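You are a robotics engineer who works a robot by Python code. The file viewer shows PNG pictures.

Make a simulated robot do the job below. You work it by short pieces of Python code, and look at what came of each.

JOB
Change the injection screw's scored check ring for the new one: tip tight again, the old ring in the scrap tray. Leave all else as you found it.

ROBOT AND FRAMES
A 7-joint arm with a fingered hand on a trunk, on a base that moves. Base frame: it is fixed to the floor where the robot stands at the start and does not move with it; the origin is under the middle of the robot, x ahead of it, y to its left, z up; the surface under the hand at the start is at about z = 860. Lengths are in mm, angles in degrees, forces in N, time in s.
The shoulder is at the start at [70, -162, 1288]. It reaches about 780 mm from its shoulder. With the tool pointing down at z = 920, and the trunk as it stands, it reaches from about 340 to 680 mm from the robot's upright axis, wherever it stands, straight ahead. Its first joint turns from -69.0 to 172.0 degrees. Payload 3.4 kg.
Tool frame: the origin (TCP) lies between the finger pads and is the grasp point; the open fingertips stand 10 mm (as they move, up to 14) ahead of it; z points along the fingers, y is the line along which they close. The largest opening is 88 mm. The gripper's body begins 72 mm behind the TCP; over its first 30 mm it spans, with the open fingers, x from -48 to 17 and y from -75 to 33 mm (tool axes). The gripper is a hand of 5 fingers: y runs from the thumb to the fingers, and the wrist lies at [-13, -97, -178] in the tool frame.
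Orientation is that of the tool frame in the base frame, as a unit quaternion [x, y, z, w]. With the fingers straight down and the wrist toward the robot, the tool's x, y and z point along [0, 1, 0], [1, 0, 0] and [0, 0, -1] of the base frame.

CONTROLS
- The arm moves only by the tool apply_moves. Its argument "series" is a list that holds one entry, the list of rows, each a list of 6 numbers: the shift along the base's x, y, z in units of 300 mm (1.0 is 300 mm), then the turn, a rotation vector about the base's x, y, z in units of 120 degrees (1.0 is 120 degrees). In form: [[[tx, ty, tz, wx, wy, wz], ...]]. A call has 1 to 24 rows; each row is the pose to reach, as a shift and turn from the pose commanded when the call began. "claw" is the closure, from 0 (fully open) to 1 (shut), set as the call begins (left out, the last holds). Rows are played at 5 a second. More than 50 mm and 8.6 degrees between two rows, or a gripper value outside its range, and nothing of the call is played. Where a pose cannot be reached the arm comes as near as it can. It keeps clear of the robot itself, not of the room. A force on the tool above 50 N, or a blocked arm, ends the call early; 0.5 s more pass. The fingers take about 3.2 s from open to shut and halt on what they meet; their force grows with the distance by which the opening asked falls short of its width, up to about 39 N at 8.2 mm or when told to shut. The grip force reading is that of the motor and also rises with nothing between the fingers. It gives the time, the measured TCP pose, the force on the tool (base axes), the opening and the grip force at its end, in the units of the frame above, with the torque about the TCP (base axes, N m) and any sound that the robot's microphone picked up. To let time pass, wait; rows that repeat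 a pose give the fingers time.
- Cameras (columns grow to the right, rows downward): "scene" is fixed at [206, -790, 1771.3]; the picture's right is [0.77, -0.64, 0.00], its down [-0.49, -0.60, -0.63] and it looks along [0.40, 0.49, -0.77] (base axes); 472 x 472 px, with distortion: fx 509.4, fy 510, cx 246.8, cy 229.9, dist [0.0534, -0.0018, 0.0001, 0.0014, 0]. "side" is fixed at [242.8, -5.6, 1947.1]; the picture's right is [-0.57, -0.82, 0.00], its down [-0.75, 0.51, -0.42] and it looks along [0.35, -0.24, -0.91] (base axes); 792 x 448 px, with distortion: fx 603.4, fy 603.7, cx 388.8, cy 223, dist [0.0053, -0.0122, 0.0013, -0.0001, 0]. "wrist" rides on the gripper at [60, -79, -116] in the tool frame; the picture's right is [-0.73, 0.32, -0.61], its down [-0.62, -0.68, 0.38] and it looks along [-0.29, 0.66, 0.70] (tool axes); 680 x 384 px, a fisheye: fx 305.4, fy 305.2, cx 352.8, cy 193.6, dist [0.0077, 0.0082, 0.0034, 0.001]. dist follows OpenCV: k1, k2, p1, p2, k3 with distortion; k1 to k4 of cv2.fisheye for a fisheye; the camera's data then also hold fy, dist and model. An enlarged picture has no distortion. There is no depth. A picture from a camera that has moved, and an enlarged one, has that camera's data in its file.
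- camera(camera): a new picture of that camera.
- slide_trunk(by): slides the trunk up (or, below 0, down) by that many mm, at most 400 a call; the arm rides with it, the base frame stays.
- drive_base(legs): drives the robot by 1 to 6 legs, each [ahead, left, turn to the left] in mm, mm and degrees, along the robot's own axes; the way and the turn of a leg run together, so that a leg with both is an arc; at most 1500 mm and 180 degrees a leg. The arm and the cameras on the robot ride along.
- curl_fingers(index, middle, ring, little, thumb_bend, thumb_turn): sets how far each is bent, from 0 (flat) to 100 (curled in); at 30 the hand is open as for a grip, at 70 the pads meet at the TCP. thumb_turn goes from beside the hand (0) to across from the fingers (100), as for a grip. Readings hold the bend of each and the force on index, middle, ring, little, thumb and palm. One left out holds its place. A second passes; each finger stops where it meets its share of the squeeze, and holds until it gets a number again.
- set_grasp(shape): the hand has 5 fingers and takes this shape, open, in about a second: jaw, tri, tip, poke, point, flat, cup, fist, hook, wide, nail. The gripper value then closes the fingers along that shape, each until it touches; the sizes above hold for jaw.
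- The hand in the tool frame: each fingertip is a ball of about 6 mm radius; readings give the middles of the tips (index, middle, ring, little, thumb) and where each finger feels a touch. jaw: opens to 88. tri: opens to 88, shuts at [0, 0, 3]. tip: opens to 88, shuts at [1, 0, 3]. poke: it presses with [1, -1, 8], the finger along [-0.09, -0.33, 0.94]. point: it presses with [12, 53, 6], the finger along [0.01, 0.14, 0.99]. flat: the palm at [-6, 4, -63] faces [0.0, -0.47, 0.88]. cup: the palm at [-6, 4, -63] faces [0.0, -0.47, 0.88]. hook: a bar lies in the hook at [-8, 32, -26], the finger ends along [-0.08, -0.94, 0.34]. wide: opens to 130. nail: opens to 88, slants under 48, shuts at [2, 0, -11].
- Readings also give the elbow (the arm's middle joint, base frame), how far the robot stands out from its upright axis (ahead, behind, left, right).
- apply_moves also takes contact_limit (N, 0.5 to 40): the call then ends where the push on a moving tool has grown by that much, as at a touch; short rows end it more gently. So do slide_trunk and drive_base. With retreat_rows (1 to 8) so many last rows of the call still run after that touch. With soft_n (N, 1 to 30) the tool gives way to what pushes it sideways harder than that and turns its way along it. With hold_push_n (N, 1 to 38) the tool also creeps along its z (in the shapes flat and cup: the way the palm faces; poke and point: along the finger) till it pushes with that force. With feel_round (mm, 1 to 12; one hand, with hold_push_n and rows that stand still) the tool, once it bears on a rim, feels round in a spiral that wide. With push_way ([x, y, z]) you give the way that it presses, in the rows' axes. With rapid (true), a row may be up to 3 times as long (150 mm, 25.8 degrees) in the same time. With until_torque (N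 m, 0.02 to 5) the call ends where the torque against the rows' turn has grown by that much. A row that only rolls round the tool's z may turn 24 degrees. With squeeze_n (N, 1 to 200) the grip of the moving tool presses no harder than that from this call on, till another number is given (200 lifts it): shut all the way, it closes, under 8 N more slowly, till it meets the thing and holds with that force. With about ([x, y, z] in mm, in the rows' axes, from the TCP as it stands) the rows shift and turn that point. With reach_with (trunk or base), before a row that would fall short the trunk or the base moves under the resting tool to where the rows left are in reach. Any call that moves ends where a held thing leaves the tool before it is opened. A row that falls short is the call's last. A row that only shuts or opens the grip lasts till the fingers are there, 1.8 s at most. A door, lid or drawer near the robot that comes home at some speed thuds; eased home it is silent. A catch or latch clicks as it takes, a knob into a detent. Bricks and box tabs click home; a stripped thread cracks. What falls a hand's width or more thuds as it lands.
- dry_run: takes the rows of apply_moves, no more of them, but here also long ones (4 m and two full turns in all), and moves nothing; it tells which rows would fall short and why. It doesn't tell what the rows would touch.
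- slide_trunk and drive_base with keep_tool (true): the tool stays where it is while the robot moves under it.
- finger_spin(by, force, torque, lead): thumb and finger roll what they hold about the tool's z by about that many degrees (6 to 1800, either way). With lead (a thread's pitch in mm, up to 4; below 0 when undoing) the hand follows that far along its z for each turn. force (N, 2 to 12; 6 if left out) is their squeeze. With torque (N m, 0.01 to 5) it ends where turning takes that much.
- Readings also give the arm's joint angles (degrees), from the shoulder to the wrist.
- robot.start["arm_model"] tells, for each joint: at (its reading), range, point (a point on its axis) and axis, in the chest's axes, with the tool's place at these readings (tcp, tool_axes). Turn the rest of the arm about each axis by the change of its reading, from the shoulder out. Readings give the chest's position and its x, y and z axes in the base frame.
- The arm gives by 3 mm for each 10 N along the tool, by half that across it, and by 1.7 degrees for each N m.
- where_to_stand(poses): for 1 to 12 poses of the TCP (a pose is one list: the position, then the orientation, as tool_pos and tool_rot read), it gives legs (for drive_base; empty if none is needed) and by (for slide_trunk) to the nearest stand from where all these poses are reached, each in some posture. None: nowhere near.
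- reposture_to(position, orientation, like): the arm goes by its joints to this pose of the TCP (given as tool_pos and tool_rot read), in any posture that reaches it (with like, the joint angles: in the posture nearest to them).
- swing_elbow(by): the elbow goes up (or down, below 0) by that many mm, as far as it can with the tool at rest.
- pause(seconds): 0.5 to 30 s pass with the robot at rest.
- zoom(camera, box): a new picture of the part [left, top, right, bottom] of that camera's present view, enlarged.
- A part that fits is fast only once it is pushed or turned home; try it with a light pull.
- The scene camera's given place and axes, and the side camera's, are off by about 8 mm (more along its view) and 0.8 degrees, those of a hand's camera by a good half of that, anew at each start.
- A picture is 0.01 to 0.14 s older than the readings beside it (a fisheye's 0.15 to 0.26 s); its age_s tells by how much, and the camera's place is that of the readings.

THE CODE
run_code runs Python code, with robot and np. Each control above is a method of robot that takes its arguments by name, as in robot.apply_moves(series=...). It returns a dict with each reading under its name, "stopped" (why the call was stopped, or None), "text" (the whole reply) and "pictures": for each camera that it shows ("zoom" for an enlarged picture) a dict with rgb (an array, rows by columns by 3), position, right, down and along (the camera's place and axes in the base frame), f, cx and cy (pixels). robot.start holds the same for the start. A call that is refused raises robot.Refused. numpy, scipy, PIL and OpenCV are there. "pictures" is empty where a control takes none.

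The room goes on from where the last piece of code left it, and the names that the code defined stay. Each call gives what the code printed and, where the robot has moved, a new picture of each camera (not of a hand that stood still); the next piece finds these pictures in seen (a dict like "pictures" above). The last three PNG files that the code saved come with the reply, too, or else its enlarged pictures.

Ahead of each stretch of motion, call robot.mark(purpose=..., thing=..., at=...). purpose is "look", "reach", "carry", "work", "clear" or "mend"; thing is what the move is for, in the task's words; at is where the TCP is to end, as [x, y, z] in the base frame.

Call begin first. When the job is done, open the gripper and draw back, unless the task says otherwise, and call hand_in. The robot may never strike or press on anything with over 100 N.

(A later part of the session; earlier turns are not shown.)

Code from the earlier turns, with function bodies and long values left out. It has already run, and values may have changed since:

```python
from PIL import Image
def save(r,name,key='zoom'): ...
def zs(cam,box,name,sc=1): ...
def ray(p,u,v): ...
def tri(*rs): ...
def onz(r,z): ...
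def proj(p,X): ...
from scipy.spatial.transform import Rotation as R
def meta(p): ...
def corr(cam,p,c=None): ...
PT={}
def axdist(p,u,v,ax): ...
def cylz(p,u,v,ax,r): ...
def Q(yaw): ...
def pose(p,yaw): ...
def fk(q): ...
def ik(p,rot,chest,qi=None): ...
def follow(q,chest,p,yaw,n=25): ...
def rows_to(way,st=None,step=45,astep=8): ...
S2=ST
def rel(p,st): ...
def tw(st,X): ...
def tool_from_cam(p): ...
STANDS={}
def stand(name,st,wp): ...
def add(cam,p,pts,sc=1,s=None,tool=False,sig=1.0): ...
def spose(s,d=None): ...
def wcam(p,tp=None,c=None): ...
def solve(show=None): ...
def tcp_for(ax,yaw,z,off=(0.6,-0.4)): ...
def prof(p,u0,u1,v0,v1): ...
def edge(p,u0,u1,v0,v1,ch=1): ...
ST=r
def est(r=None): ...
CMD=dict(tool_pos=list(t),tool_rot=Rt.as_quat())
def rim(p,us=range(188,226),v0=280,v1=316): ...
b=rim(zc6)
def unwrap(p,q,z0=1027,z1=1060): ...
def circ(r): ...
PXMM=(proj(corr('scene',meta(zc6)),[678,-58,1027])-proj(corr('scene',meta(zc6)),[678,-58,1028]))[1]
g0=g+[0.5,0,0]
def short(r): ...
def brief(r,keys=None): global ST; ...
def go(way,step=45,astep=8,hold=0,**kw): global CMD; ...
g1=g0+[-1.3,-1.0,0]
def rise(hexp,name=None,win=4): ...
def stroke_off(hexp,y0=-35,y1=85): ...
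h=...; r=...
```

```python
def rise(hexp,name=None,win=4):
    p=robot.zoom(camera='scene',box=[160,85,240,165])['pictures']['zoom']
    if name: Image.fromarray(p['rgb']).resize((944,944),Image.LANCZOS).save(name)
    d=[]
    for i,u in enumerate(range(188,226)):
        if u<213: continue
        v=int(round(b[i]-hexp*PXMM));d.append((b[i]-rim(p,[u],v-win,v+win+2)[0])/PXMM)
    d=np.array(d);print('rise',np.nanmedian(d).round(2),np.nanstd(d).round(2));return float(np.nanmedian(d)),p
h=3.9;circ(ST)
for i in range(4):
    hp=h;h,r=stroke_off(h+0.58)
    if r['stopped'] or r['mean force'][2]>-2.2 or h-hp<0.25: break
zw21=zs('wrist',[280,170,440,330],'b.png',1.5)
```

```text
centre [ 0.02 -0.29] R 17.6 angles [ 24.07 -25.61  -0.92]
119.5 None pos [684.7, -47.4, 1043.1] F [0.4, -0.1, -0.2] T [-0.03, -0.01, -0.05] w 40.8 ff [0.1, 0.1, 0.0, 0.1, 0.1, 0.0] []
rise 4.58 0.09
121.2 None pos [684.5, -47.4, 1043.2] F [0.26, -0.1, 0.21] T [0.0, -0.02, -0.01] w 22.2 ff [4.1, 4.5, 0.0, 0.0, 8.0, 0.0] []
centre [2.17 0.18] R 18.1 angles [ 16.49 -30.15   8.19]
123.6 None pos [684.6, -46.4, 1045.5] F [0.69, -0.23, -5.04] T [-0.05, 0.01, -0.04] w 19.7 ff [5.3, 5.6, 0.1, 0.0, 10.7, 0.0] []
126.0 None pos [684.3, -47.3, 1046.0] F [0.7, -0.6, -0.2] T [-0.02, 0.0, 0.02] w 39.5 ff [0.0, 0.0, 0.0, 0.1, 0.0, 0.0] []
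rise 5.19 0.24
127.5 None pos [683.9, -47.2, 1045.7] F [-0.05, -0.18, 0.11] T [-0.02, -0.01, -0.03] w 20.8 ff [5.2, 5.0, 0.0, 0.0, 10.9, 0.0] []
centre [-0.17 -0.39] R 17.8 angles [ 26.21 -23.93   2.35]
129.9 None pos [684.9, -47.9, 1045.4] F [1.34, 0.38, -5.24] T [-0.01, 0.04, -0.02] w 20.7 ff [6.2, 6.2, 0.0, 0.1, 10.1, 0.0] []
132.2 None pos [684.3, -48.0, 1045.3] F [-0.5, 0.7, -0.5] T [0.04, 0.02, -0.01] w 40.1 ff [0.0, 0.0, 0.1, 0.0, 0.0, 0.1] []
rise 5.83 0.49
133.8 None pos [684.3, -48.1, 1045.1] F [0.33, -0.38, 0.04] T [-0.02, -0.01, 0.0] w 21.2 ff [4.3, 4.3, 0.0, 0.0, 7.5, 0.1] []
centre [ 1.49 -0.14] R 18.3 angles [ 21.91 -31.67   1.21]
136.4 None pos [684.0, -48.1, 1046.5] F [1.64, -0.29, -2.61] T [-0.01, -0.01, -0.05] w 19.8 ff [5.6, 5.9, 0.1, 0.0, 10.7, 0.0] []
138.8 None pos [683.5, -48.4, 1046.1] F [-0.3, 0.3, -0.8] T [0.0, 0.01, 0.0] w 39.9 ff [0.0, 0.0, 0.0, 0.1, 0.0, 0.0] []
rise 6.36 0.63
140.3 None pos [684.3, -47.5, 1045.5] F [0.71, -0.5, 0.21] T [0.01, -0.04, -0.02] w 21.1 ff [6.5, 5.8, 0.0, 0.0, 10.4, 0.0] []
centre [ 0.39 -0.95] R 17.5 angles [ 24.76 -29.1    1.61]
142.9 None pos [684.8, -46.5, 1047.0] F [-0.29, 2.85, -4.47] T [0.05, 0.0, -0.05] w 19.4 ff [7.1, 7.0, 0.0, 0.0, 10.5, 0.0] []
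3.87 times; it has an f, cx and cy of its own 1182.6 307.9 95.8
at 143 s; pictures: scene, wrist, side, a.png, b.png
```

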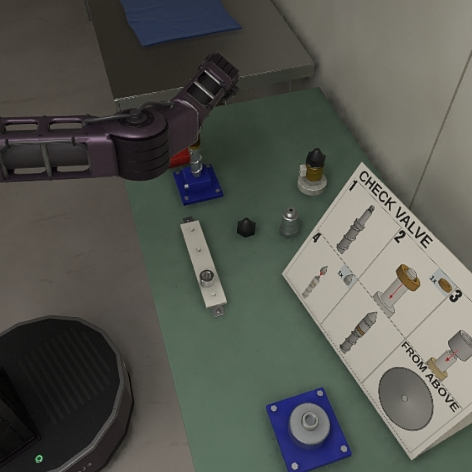

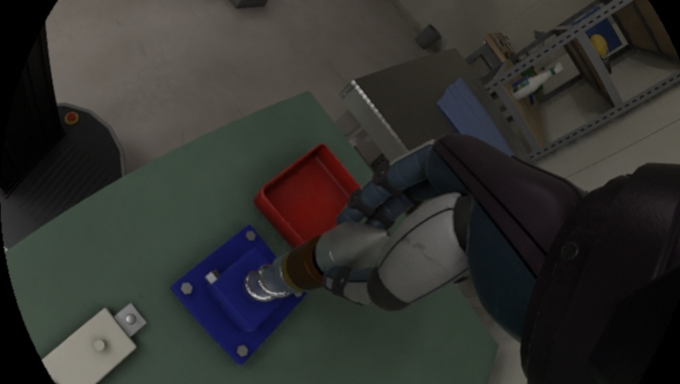

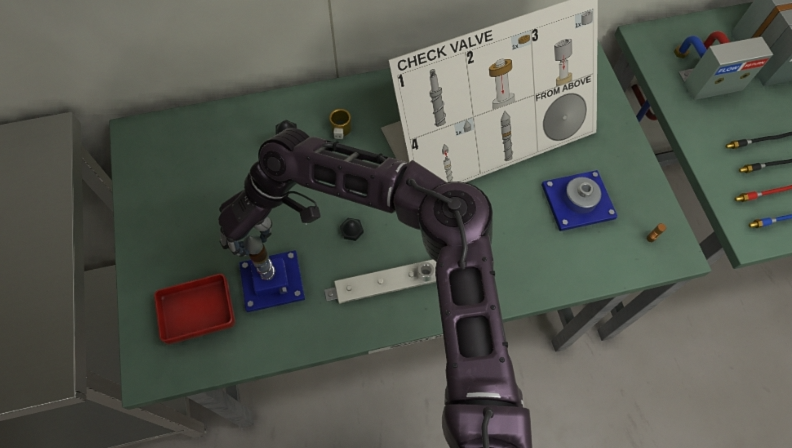

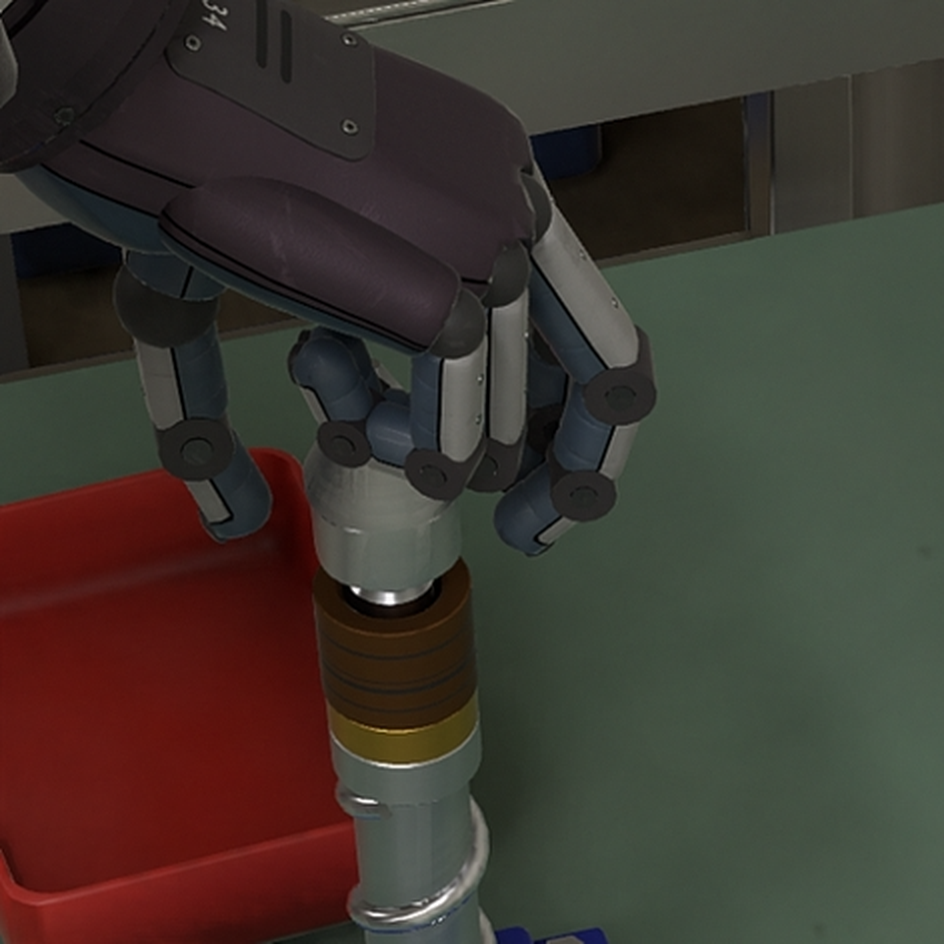

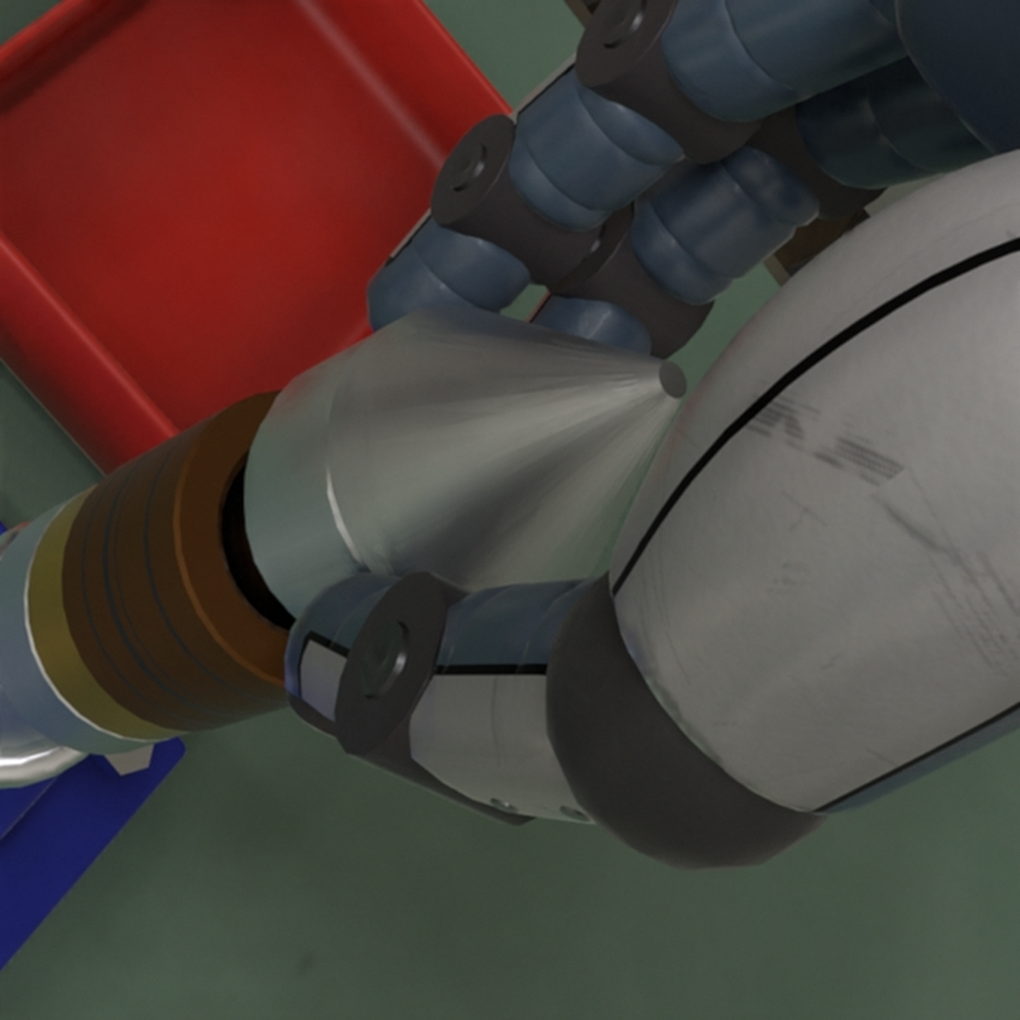

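```python
for i in range(5):
    hp=h;h,r=stroke_off(h+0.6)
    if r['stopped'] or r['mean force'][2]>-2.0 or h-hp<0.25: break
zw21=zs('wrist',[280,170,440,330],'b.png',1.5)
```

```text
145.1 None pos [684.7, -48.4, 1047.4] F [-0.3, 0.2, -0.4] T [0.01, -0.03, -0.01] w 41.0 ff [0.1, 0.1, 0.0, 0.0, 0.0, 0.1] []
rise 7.0 0.83
146.9 None pos [683.6, -47.2, 1045.9] F [0.2, -0.12, 0.48] T [0.0, 0.04, -0.01] w 22.6 ff [3.5, 4.3, 0.0, 0.1, 7.3, 0.1] []
centre [-0.52 -0.64] R 18.1 angles [ 27.   -21.62  -4.51]
149.5 None pos [685.8, -46.9, 1050.2] F [-0.03, 0.32, -1.04] T [0.03, -0.02, 0.03] w 22.2 ff [4.1, 3.9, 0.1, 0.0, 7.5, 0.1] []
3.87 times; it has an f, cx and cy of its own 1182.6 307.9 95.8
at 150 s; pictures: scene, wrist, side, a.png, b.png
```

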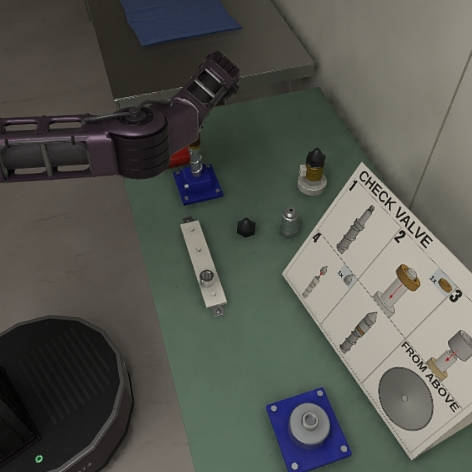

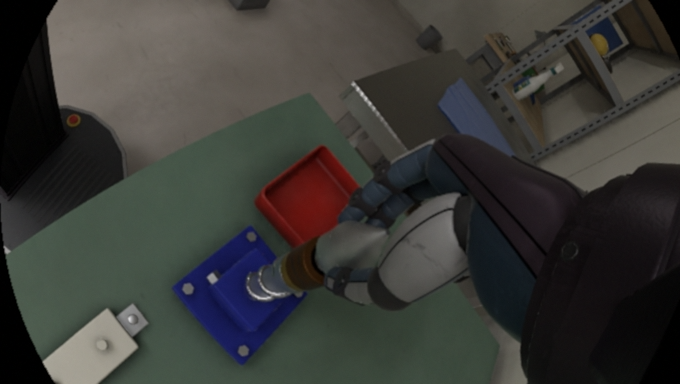

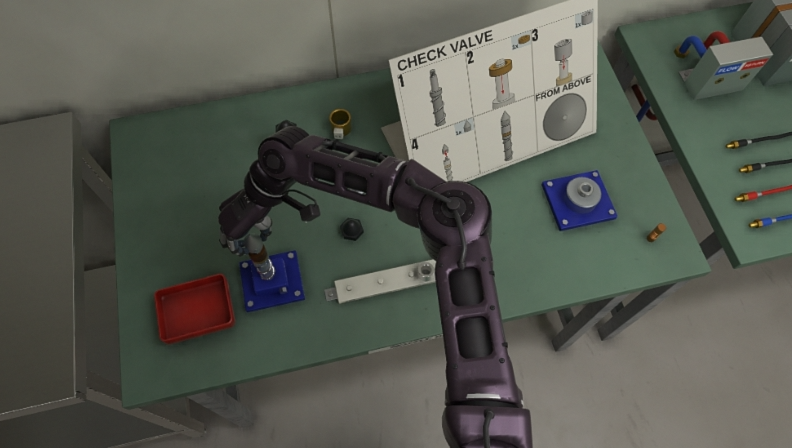

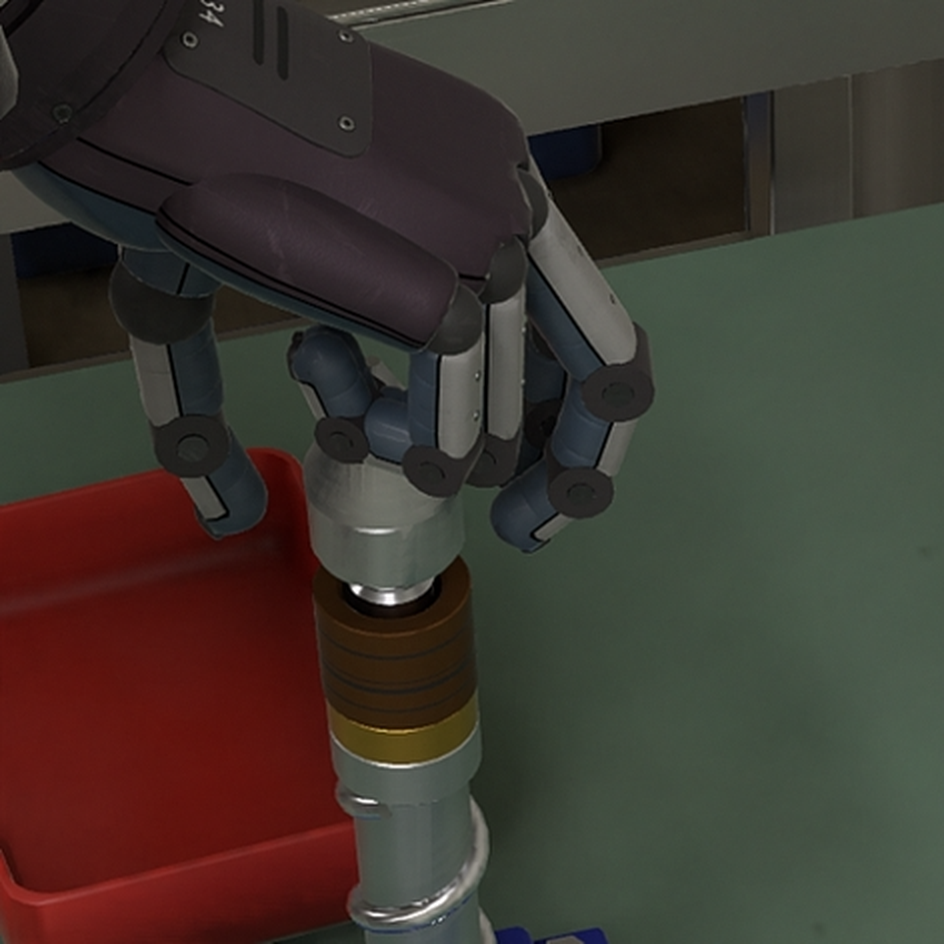

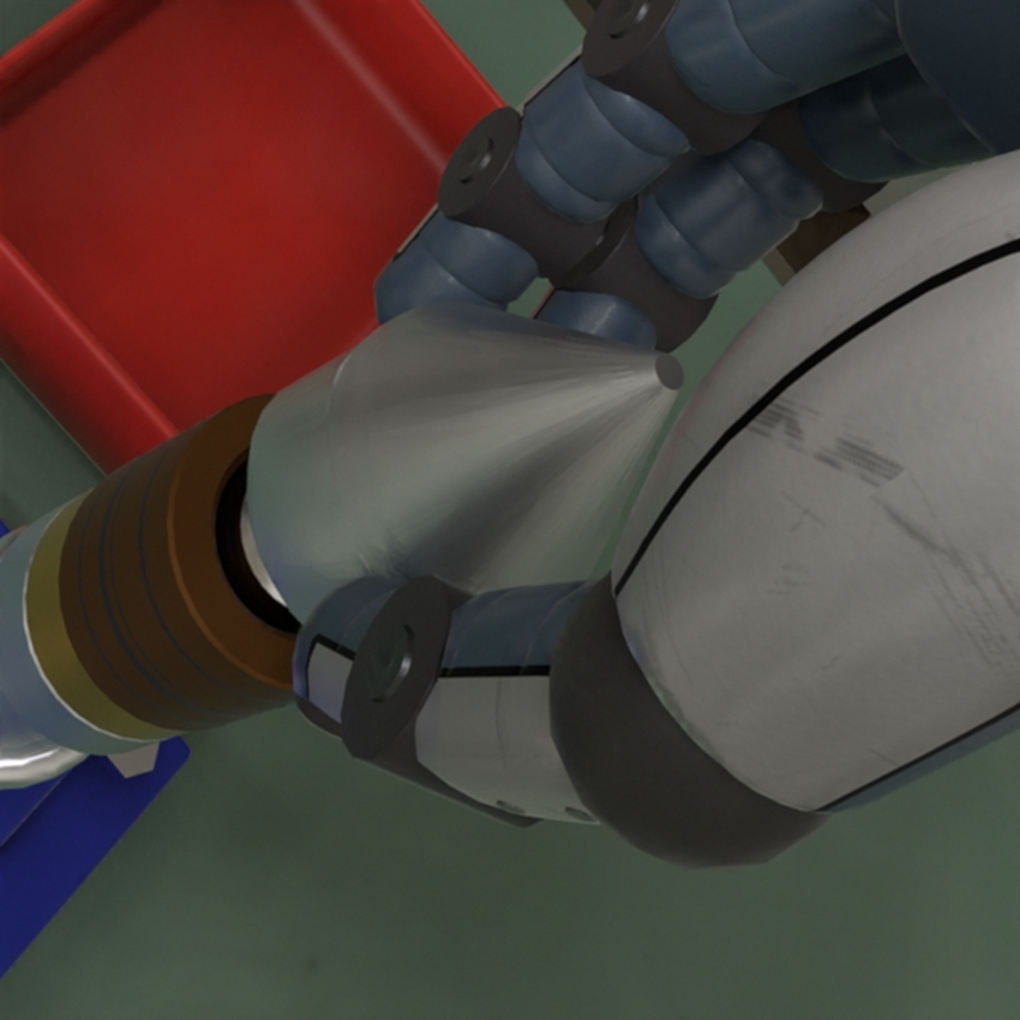

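```python
c=np.array(CMD['tool_pos']);PL=(PT['p1']+PT['p2'])/2
robot.mark(purpose='carry',thing='screw tip',at=[float(PL[0]),float(PL[1]),883])
way=[(c+[-6,-8,22],77),([650,-95,1068],55),([600,-158,1020],25),([PL[0],PL[1],940],0),([PL[0],PL[1],895],0)]
print(robot.dry_run(series=[rows_to([(c+[0,0,12],85)]+way,CMD)])['text'])
r=go([(c+[0,0,12],85)],step=4,contact_limit=4)
if not r['stopped']:
    r=go(way,step=30);circ(r);print(r['joint angles'],r['elbow'])
zw22=zs('wrist',[280,170,440,330],'b.png',1.5)
zc22=zs('scene',[168,112,222,166],'a.png',2)
zc23=zs('scene',[160,195,240,275],'c.png',2)
```

```text
every row is in reach
fingertips at the last pose, as now bent (base frame): [[592.0, -179.0, 893.0], [591.0, -195.0, 893.0], [573.0, -207.0, 951.0], [572.0, -217.0, 955.0], [557.0, -186.0, 894.0]]
150.6 None pos [683.7, -47.7, 1061.0] F [0.1, -0.6, -0.8] T [-0.02, 0.02, 0.01] w 21.3 ff [5.4, 6.2, 0.0, 0.0, 10.1, 0.0] []
154.8 None pos [575.3, -186.4, 896.9] F [0.4, -0.3, -0.9] T [0.01, -0.01, 0.03] w 20.3 ff [5.6, 5.9, 0.0, 0.0, 11.5, 0.0] []
centre [-0.   -1.08] R 18.1 angles [ 26.31 -25.59   3.8 ]
[75.3, 63.3, -117.1, 110.9, 20.3, -44.1, 87.1] [339.5, -355.7, 1230.6]
3.87 times; it has an f, cx and cy of its own 1182.6 307.9 95.8
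8.75 times; it has an f, cx and cy of its own 4458.2 688.6 1028.7
5.90 times; it has an f, cx and cy of its own 3007.6 512.2 205.8
at 155 s; pictures: scene, wrist, side, b.png, a.png, c.png
```

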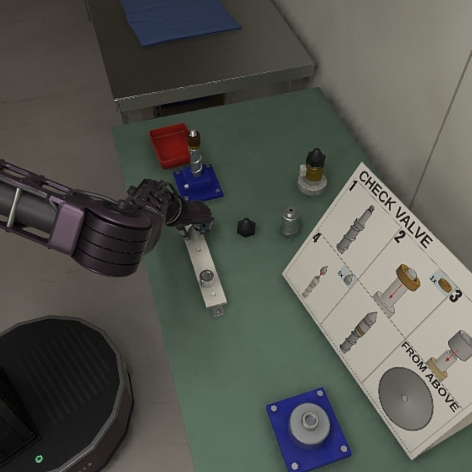

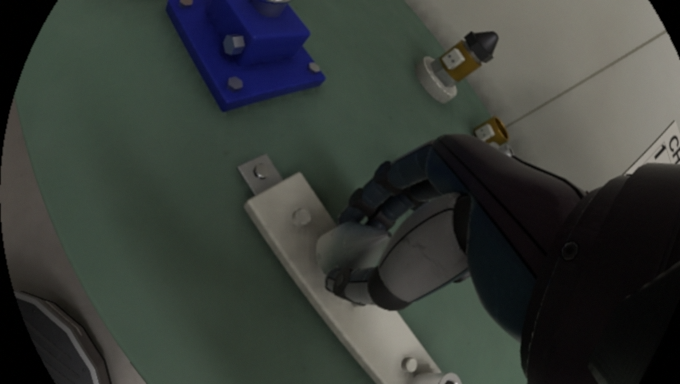

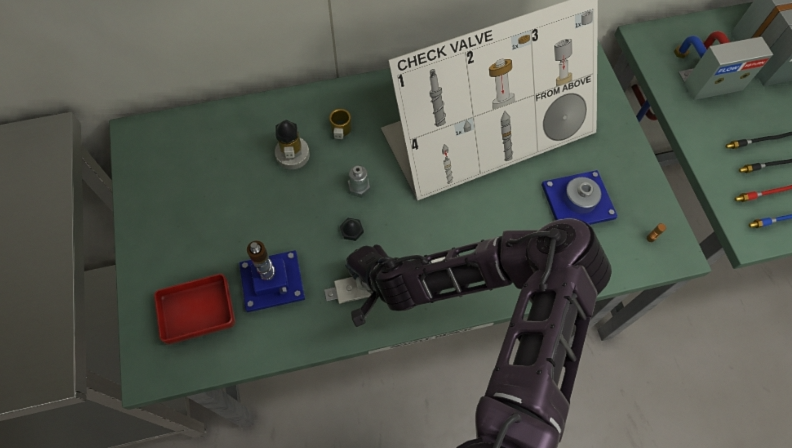

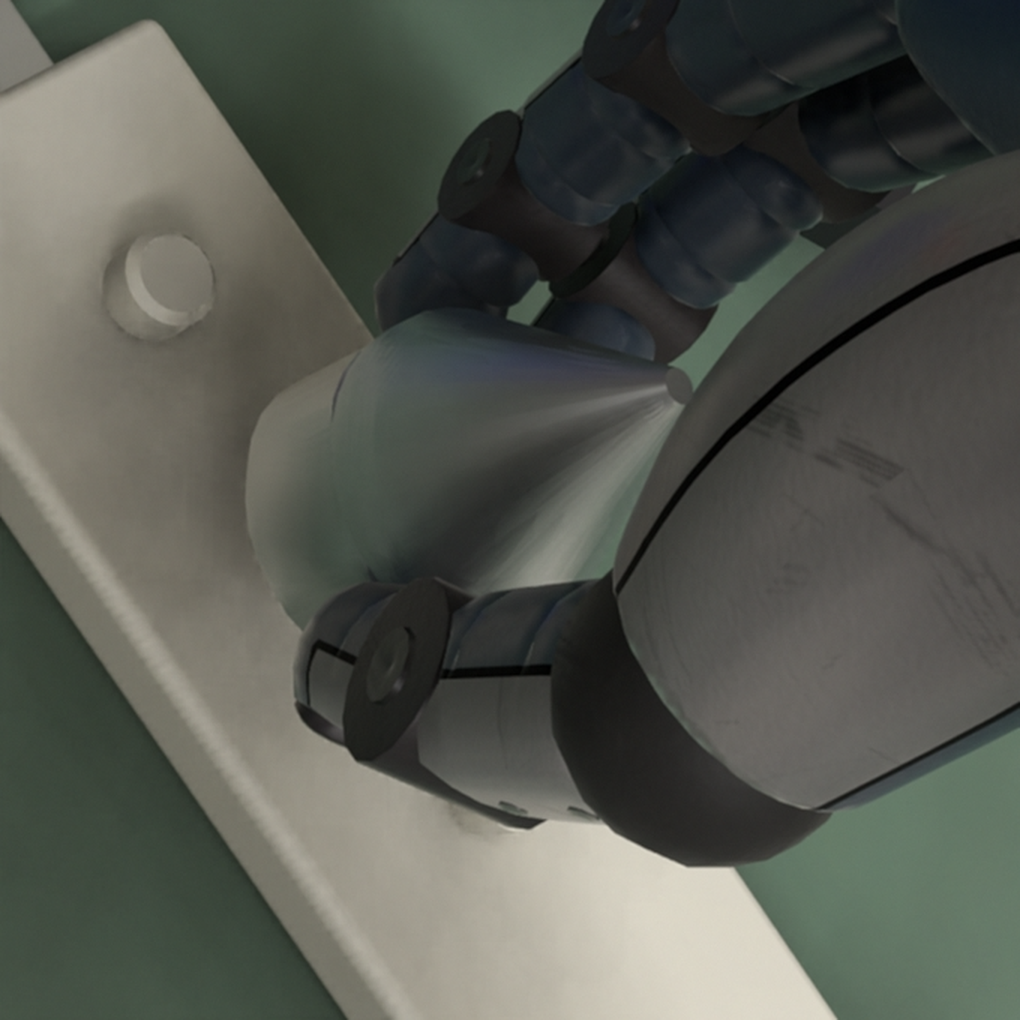

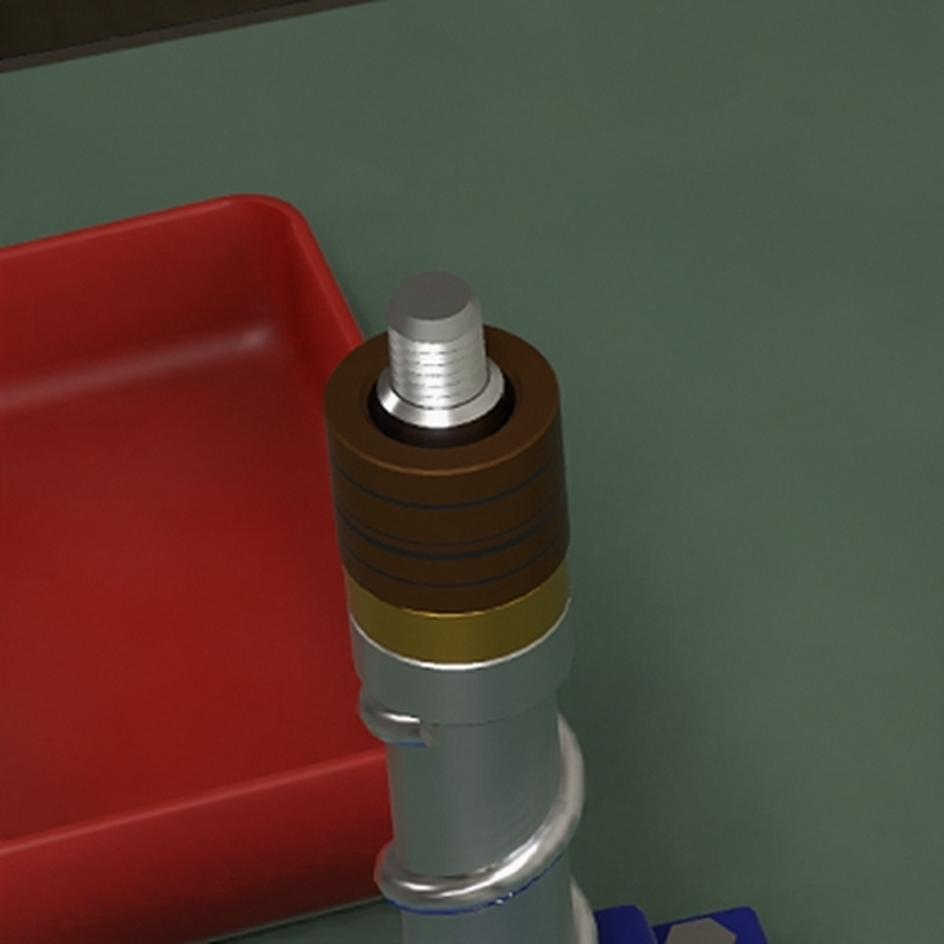

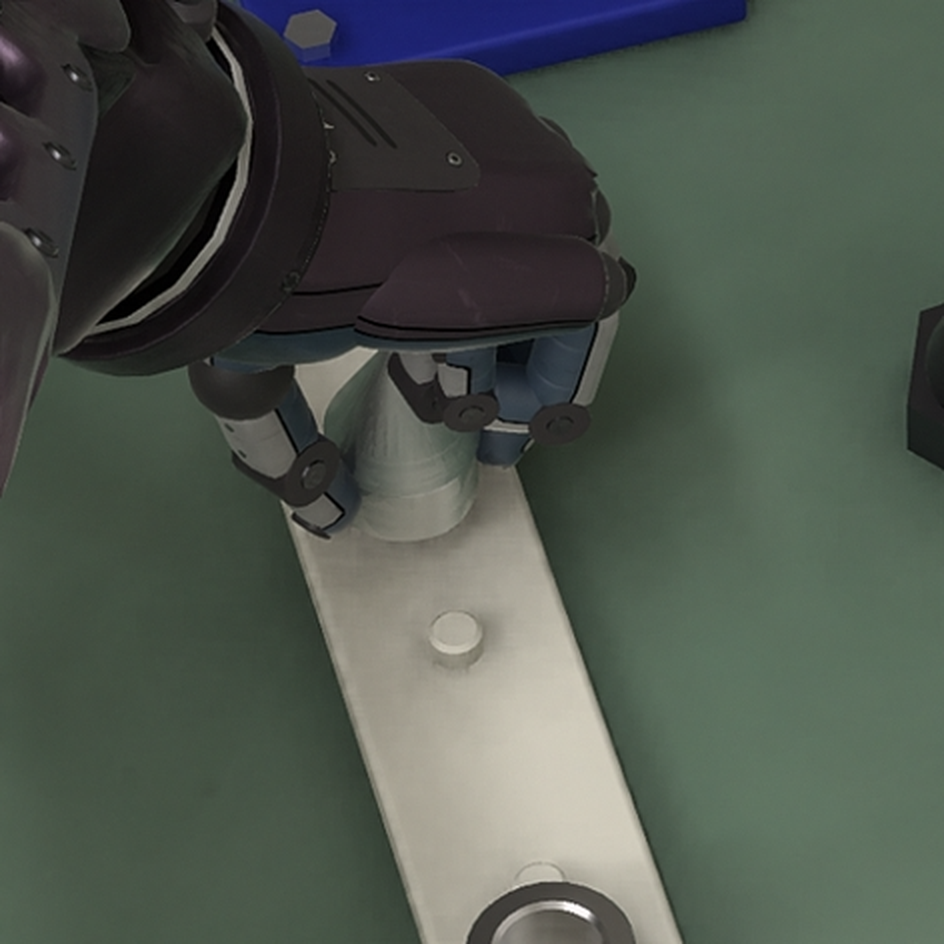

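```python
S8=ST;stand('S8',S8,zw22)
zw23=zs('wrist',[170,40,340,240],'a.png',1.5)
c=np.array(CMD['tool_pos'])
r=go([(c+[2.5,-0.5,-6],0),(c+[2.5,-0.5,-18],0)],step=2.5,contact_limit=2.0);circ(r)
zw24=zs('wrist',[280,170,440,330],'b.png',1.5)
print(est()[0])
```

```text
S8 [ 3.12 -0.69 -2.49]
2.77 times; it has an f, cx and cy of its own 845.1 674.8 532.9
156.7 stopped in row 7: the force on the tool changed by as much as was asked; the commanded pose now lies on the row's line, as far along as the tool got pos [579.4, -187.2, 884.0] F [0.2, -0.2, 0.3] T [-0.01, -0.02, -0.01] w 20.7 ff [5.8, 5.7, 0.0, 0.0, 11.1, 0.1] []
["stopped in row 7: the force on the tool changed by as much as was asked; the commanded pose now lies on the row's line, as far along as the tool got"]
centre [-0.   -0.85] R 17.8 angles [ 26.64 -25.91   0.64]
3.87 times; it has an f, cx and cy of its own 1182.6 307.9 95.8
[ 579.61 -187.1   883.65]
at 157 s; pictures: scene, wrist, side, a.png, b.png
```

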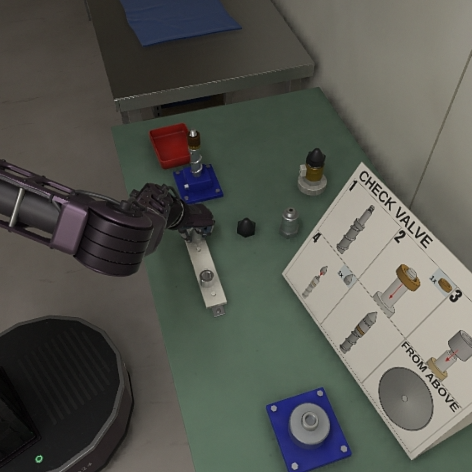

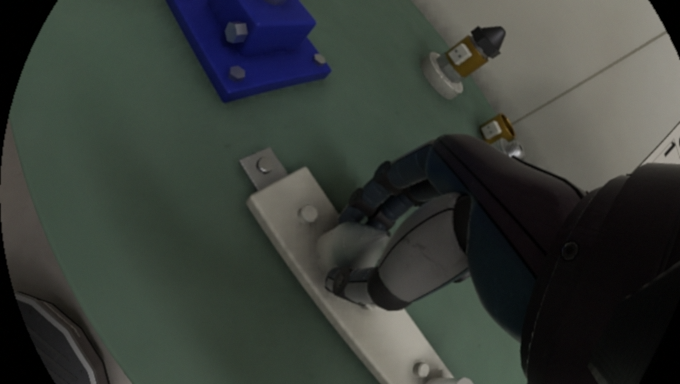

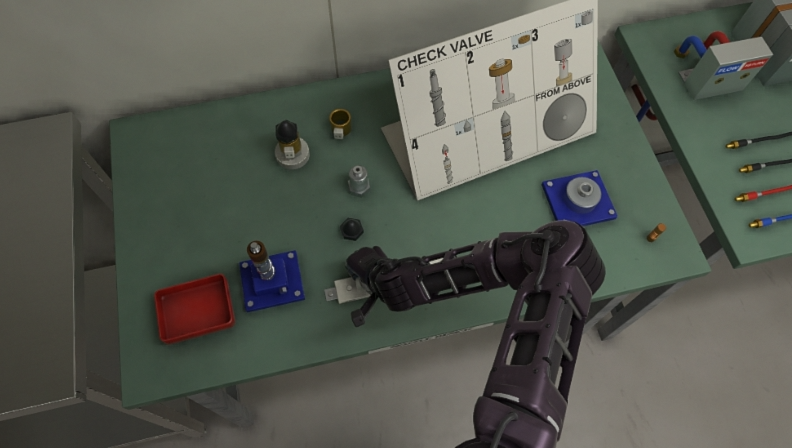

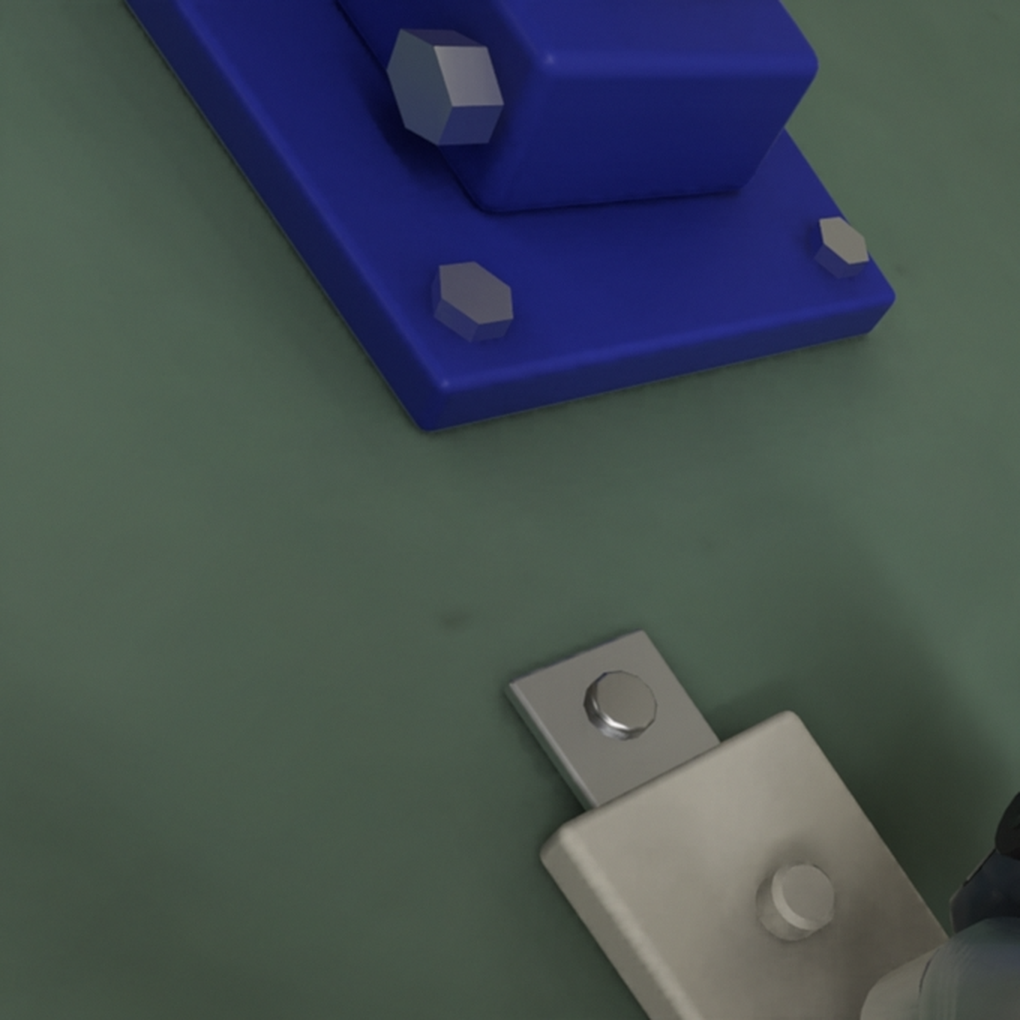

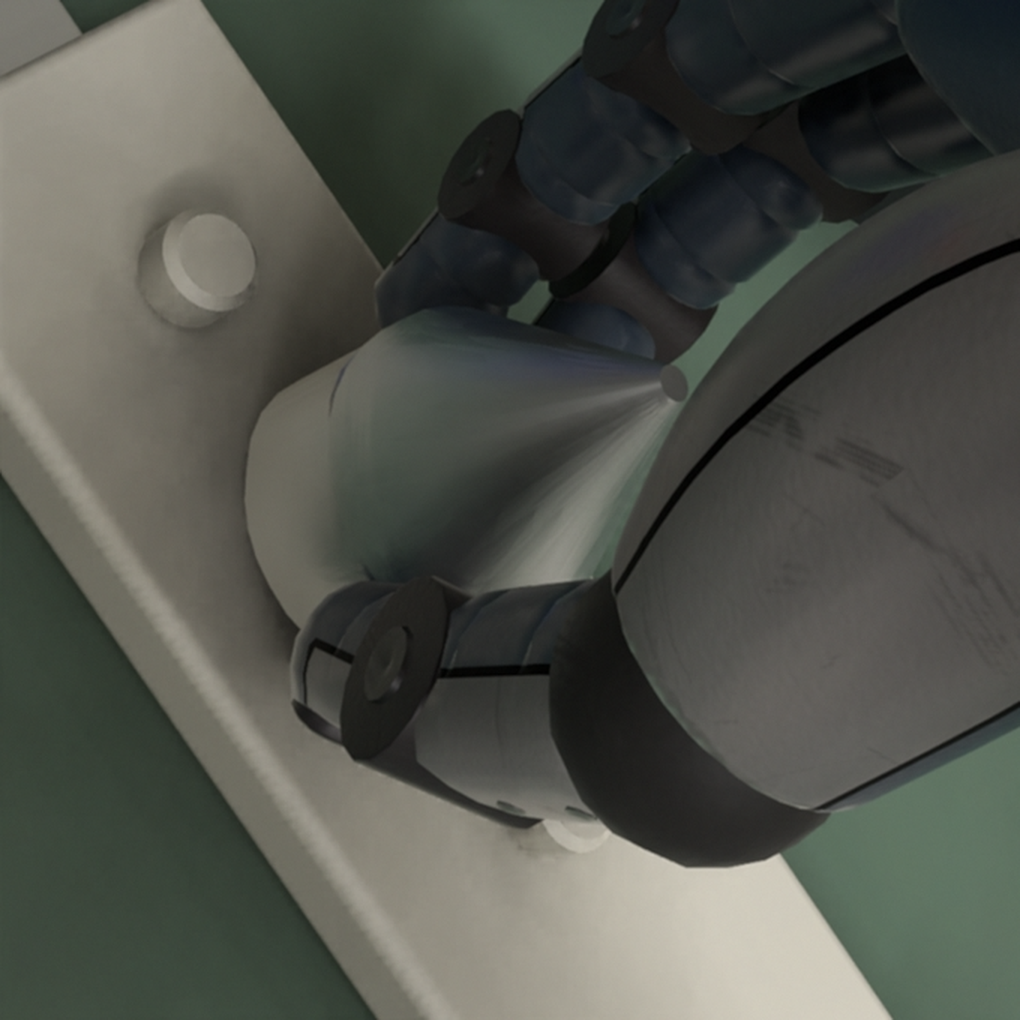

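```python
def now():
    p=robot.camera(camera='wrist')['pictures']['wrist'];t,Rt=tool_from_cam(p)
    print('now',t,(Rt*Q(0).inv()).as_euler('xyz',degrees=True),'cmd',np.array(CMD['tool_pos']));return t,Rt
t,Rt=now();TIPT=t.copy();S9=ST;stand('S9',S9,zw24)
STANDS['S8']=tool_from_cam(zw22)
add('wrist',zw23,dict(b3=(476,292),b2=(843,240),r0=(624,700),p1=(806,894)),1.5,'S8')
add('scene',zc23,dict(h1=(372,76),h2=(454,158)),2,'S8',True)
add('wrist',zw24,dict(p1=(216,255)),1.5,'S9')
solve(['apex','p1','p2','ring'])
A=PT['apex'].copy()
CMD=dict(tool_pos=list(t),tool_rot=Q(0).as_quat());c=t
AXR=np.array([685.0,-46.9])
g=tcp_for(AXR,10,1016,(0,-0.3))
robot.mark(purpose='clear',thing='screw tip',at=[float(c[0]),float(c[1]),935])
r=go([(c,0),(c,0),(c+[0,0,12],0),(c+[0,0,50],0)],claw=0.42,step=25)
robot.mark(purpose='reach',thing='scored check ring',at=g)
r=go([([595,-165,1020],3),([630,-115,1066],6),([672,-62,1070],10),(g[:2]+[1060],10),(g[:2]+[1030],10),(g,10)],step=35)
t,Rt=now()
zw25=zs('wrist',[280,170,440,330],'a.png',1.5)
zc25=zs('scene',[160,85,240,165],'b.png',2)
zs25=zs('side',[320,230,480,320],'c.png',1.5)
```

```text
now [ 579.81 -187.    883.29] [-0.22  0.32 -0.04] cmd [ 579.4 -187.2  884. ]
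S9 [ 0.41  0.2  -0.71]
cost 39.8069821488652 310
{'scene': array([ 5.73,  1.58, -1.74, -0.08,  0.52, -0.62]), 'side': array([ 0.48, -0.65, -3.83,  0.25,  0.24, -0.08]), 'wrist': array([ -0.8 ,  -1.16, -10.56,   0.38,   0.  ,   0.21])}
{'S0': array([ 0.64, -0.05, -0.29,  0.  ,  0.  , -0.02]), 'S1': array([-0.49, -0.28,  0.04, -0.07,  0.  , -0.03]), 'S2': array([ 0.46, -0.33, -0.46, -0.  , -0.03, -0.01]), 'S3': array([0.02, 0.46, 0.64, 0.02, 0.  , 0.02]), 'S5': array([ 0.03,  0.18, -0.05,  0.09,  0.04,  0.  ]), 'S7': array([ 0.27, -1.09, -0.25, -0.04, -0.01, -0.  ]), 'S8': array([-1.12,  0.81,  0.36,  0.01, -0.02,  0.03]), 'S9': array([ 0.15,  0.37,  0.  ,  0.  , -0.  , -0.  ])}
apex [ 685.71  -46.67 1068.47] [0.48 0.4  0.65]
p1 [ 588.57 -159.14  875.7 ] [0.52 0.4  0.76]
p2 [ 566.52 -214.91  875.7 ] [0.56 0.43 0.77]
ring [ 530.9  -294.24  895.19] [0.63 0.47 0.95]
159.0 None pos [579.6, -188.0, 935.6] F [-0.9, -0.9, -0.2] T [0.0, -0.02, -0.01] w 51.9 ff [0.0, 0.1, 0.0, 0.0, 0.0, 0.0] []
161.9 None pos [687.3, -46.2, 1016.1] F [-0.2, 0.1, -0.7] T [0.0, 0.02, 0.0] w 51.9 ff [0.1, 0.1, 0.0, 0.0, 0.1, 0.1] []
now [ 687.45  -46.21 1016.54] [-0.14  0.01  9.55] cmd [ 685.3   -46.85 1016.  ]
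3.87 times; it has an f, cx and cy of its own 1182.6 307.9 95.8
5.91 times; it has an f, cx and cy of its own 3010.8 512.2 853.0
4.95 times; it has an f, cx and cy of its own 2987.5 340.3 -33.8
at 162 s; pictures: scene, wrist, side, a.png, b.png, c.png
```

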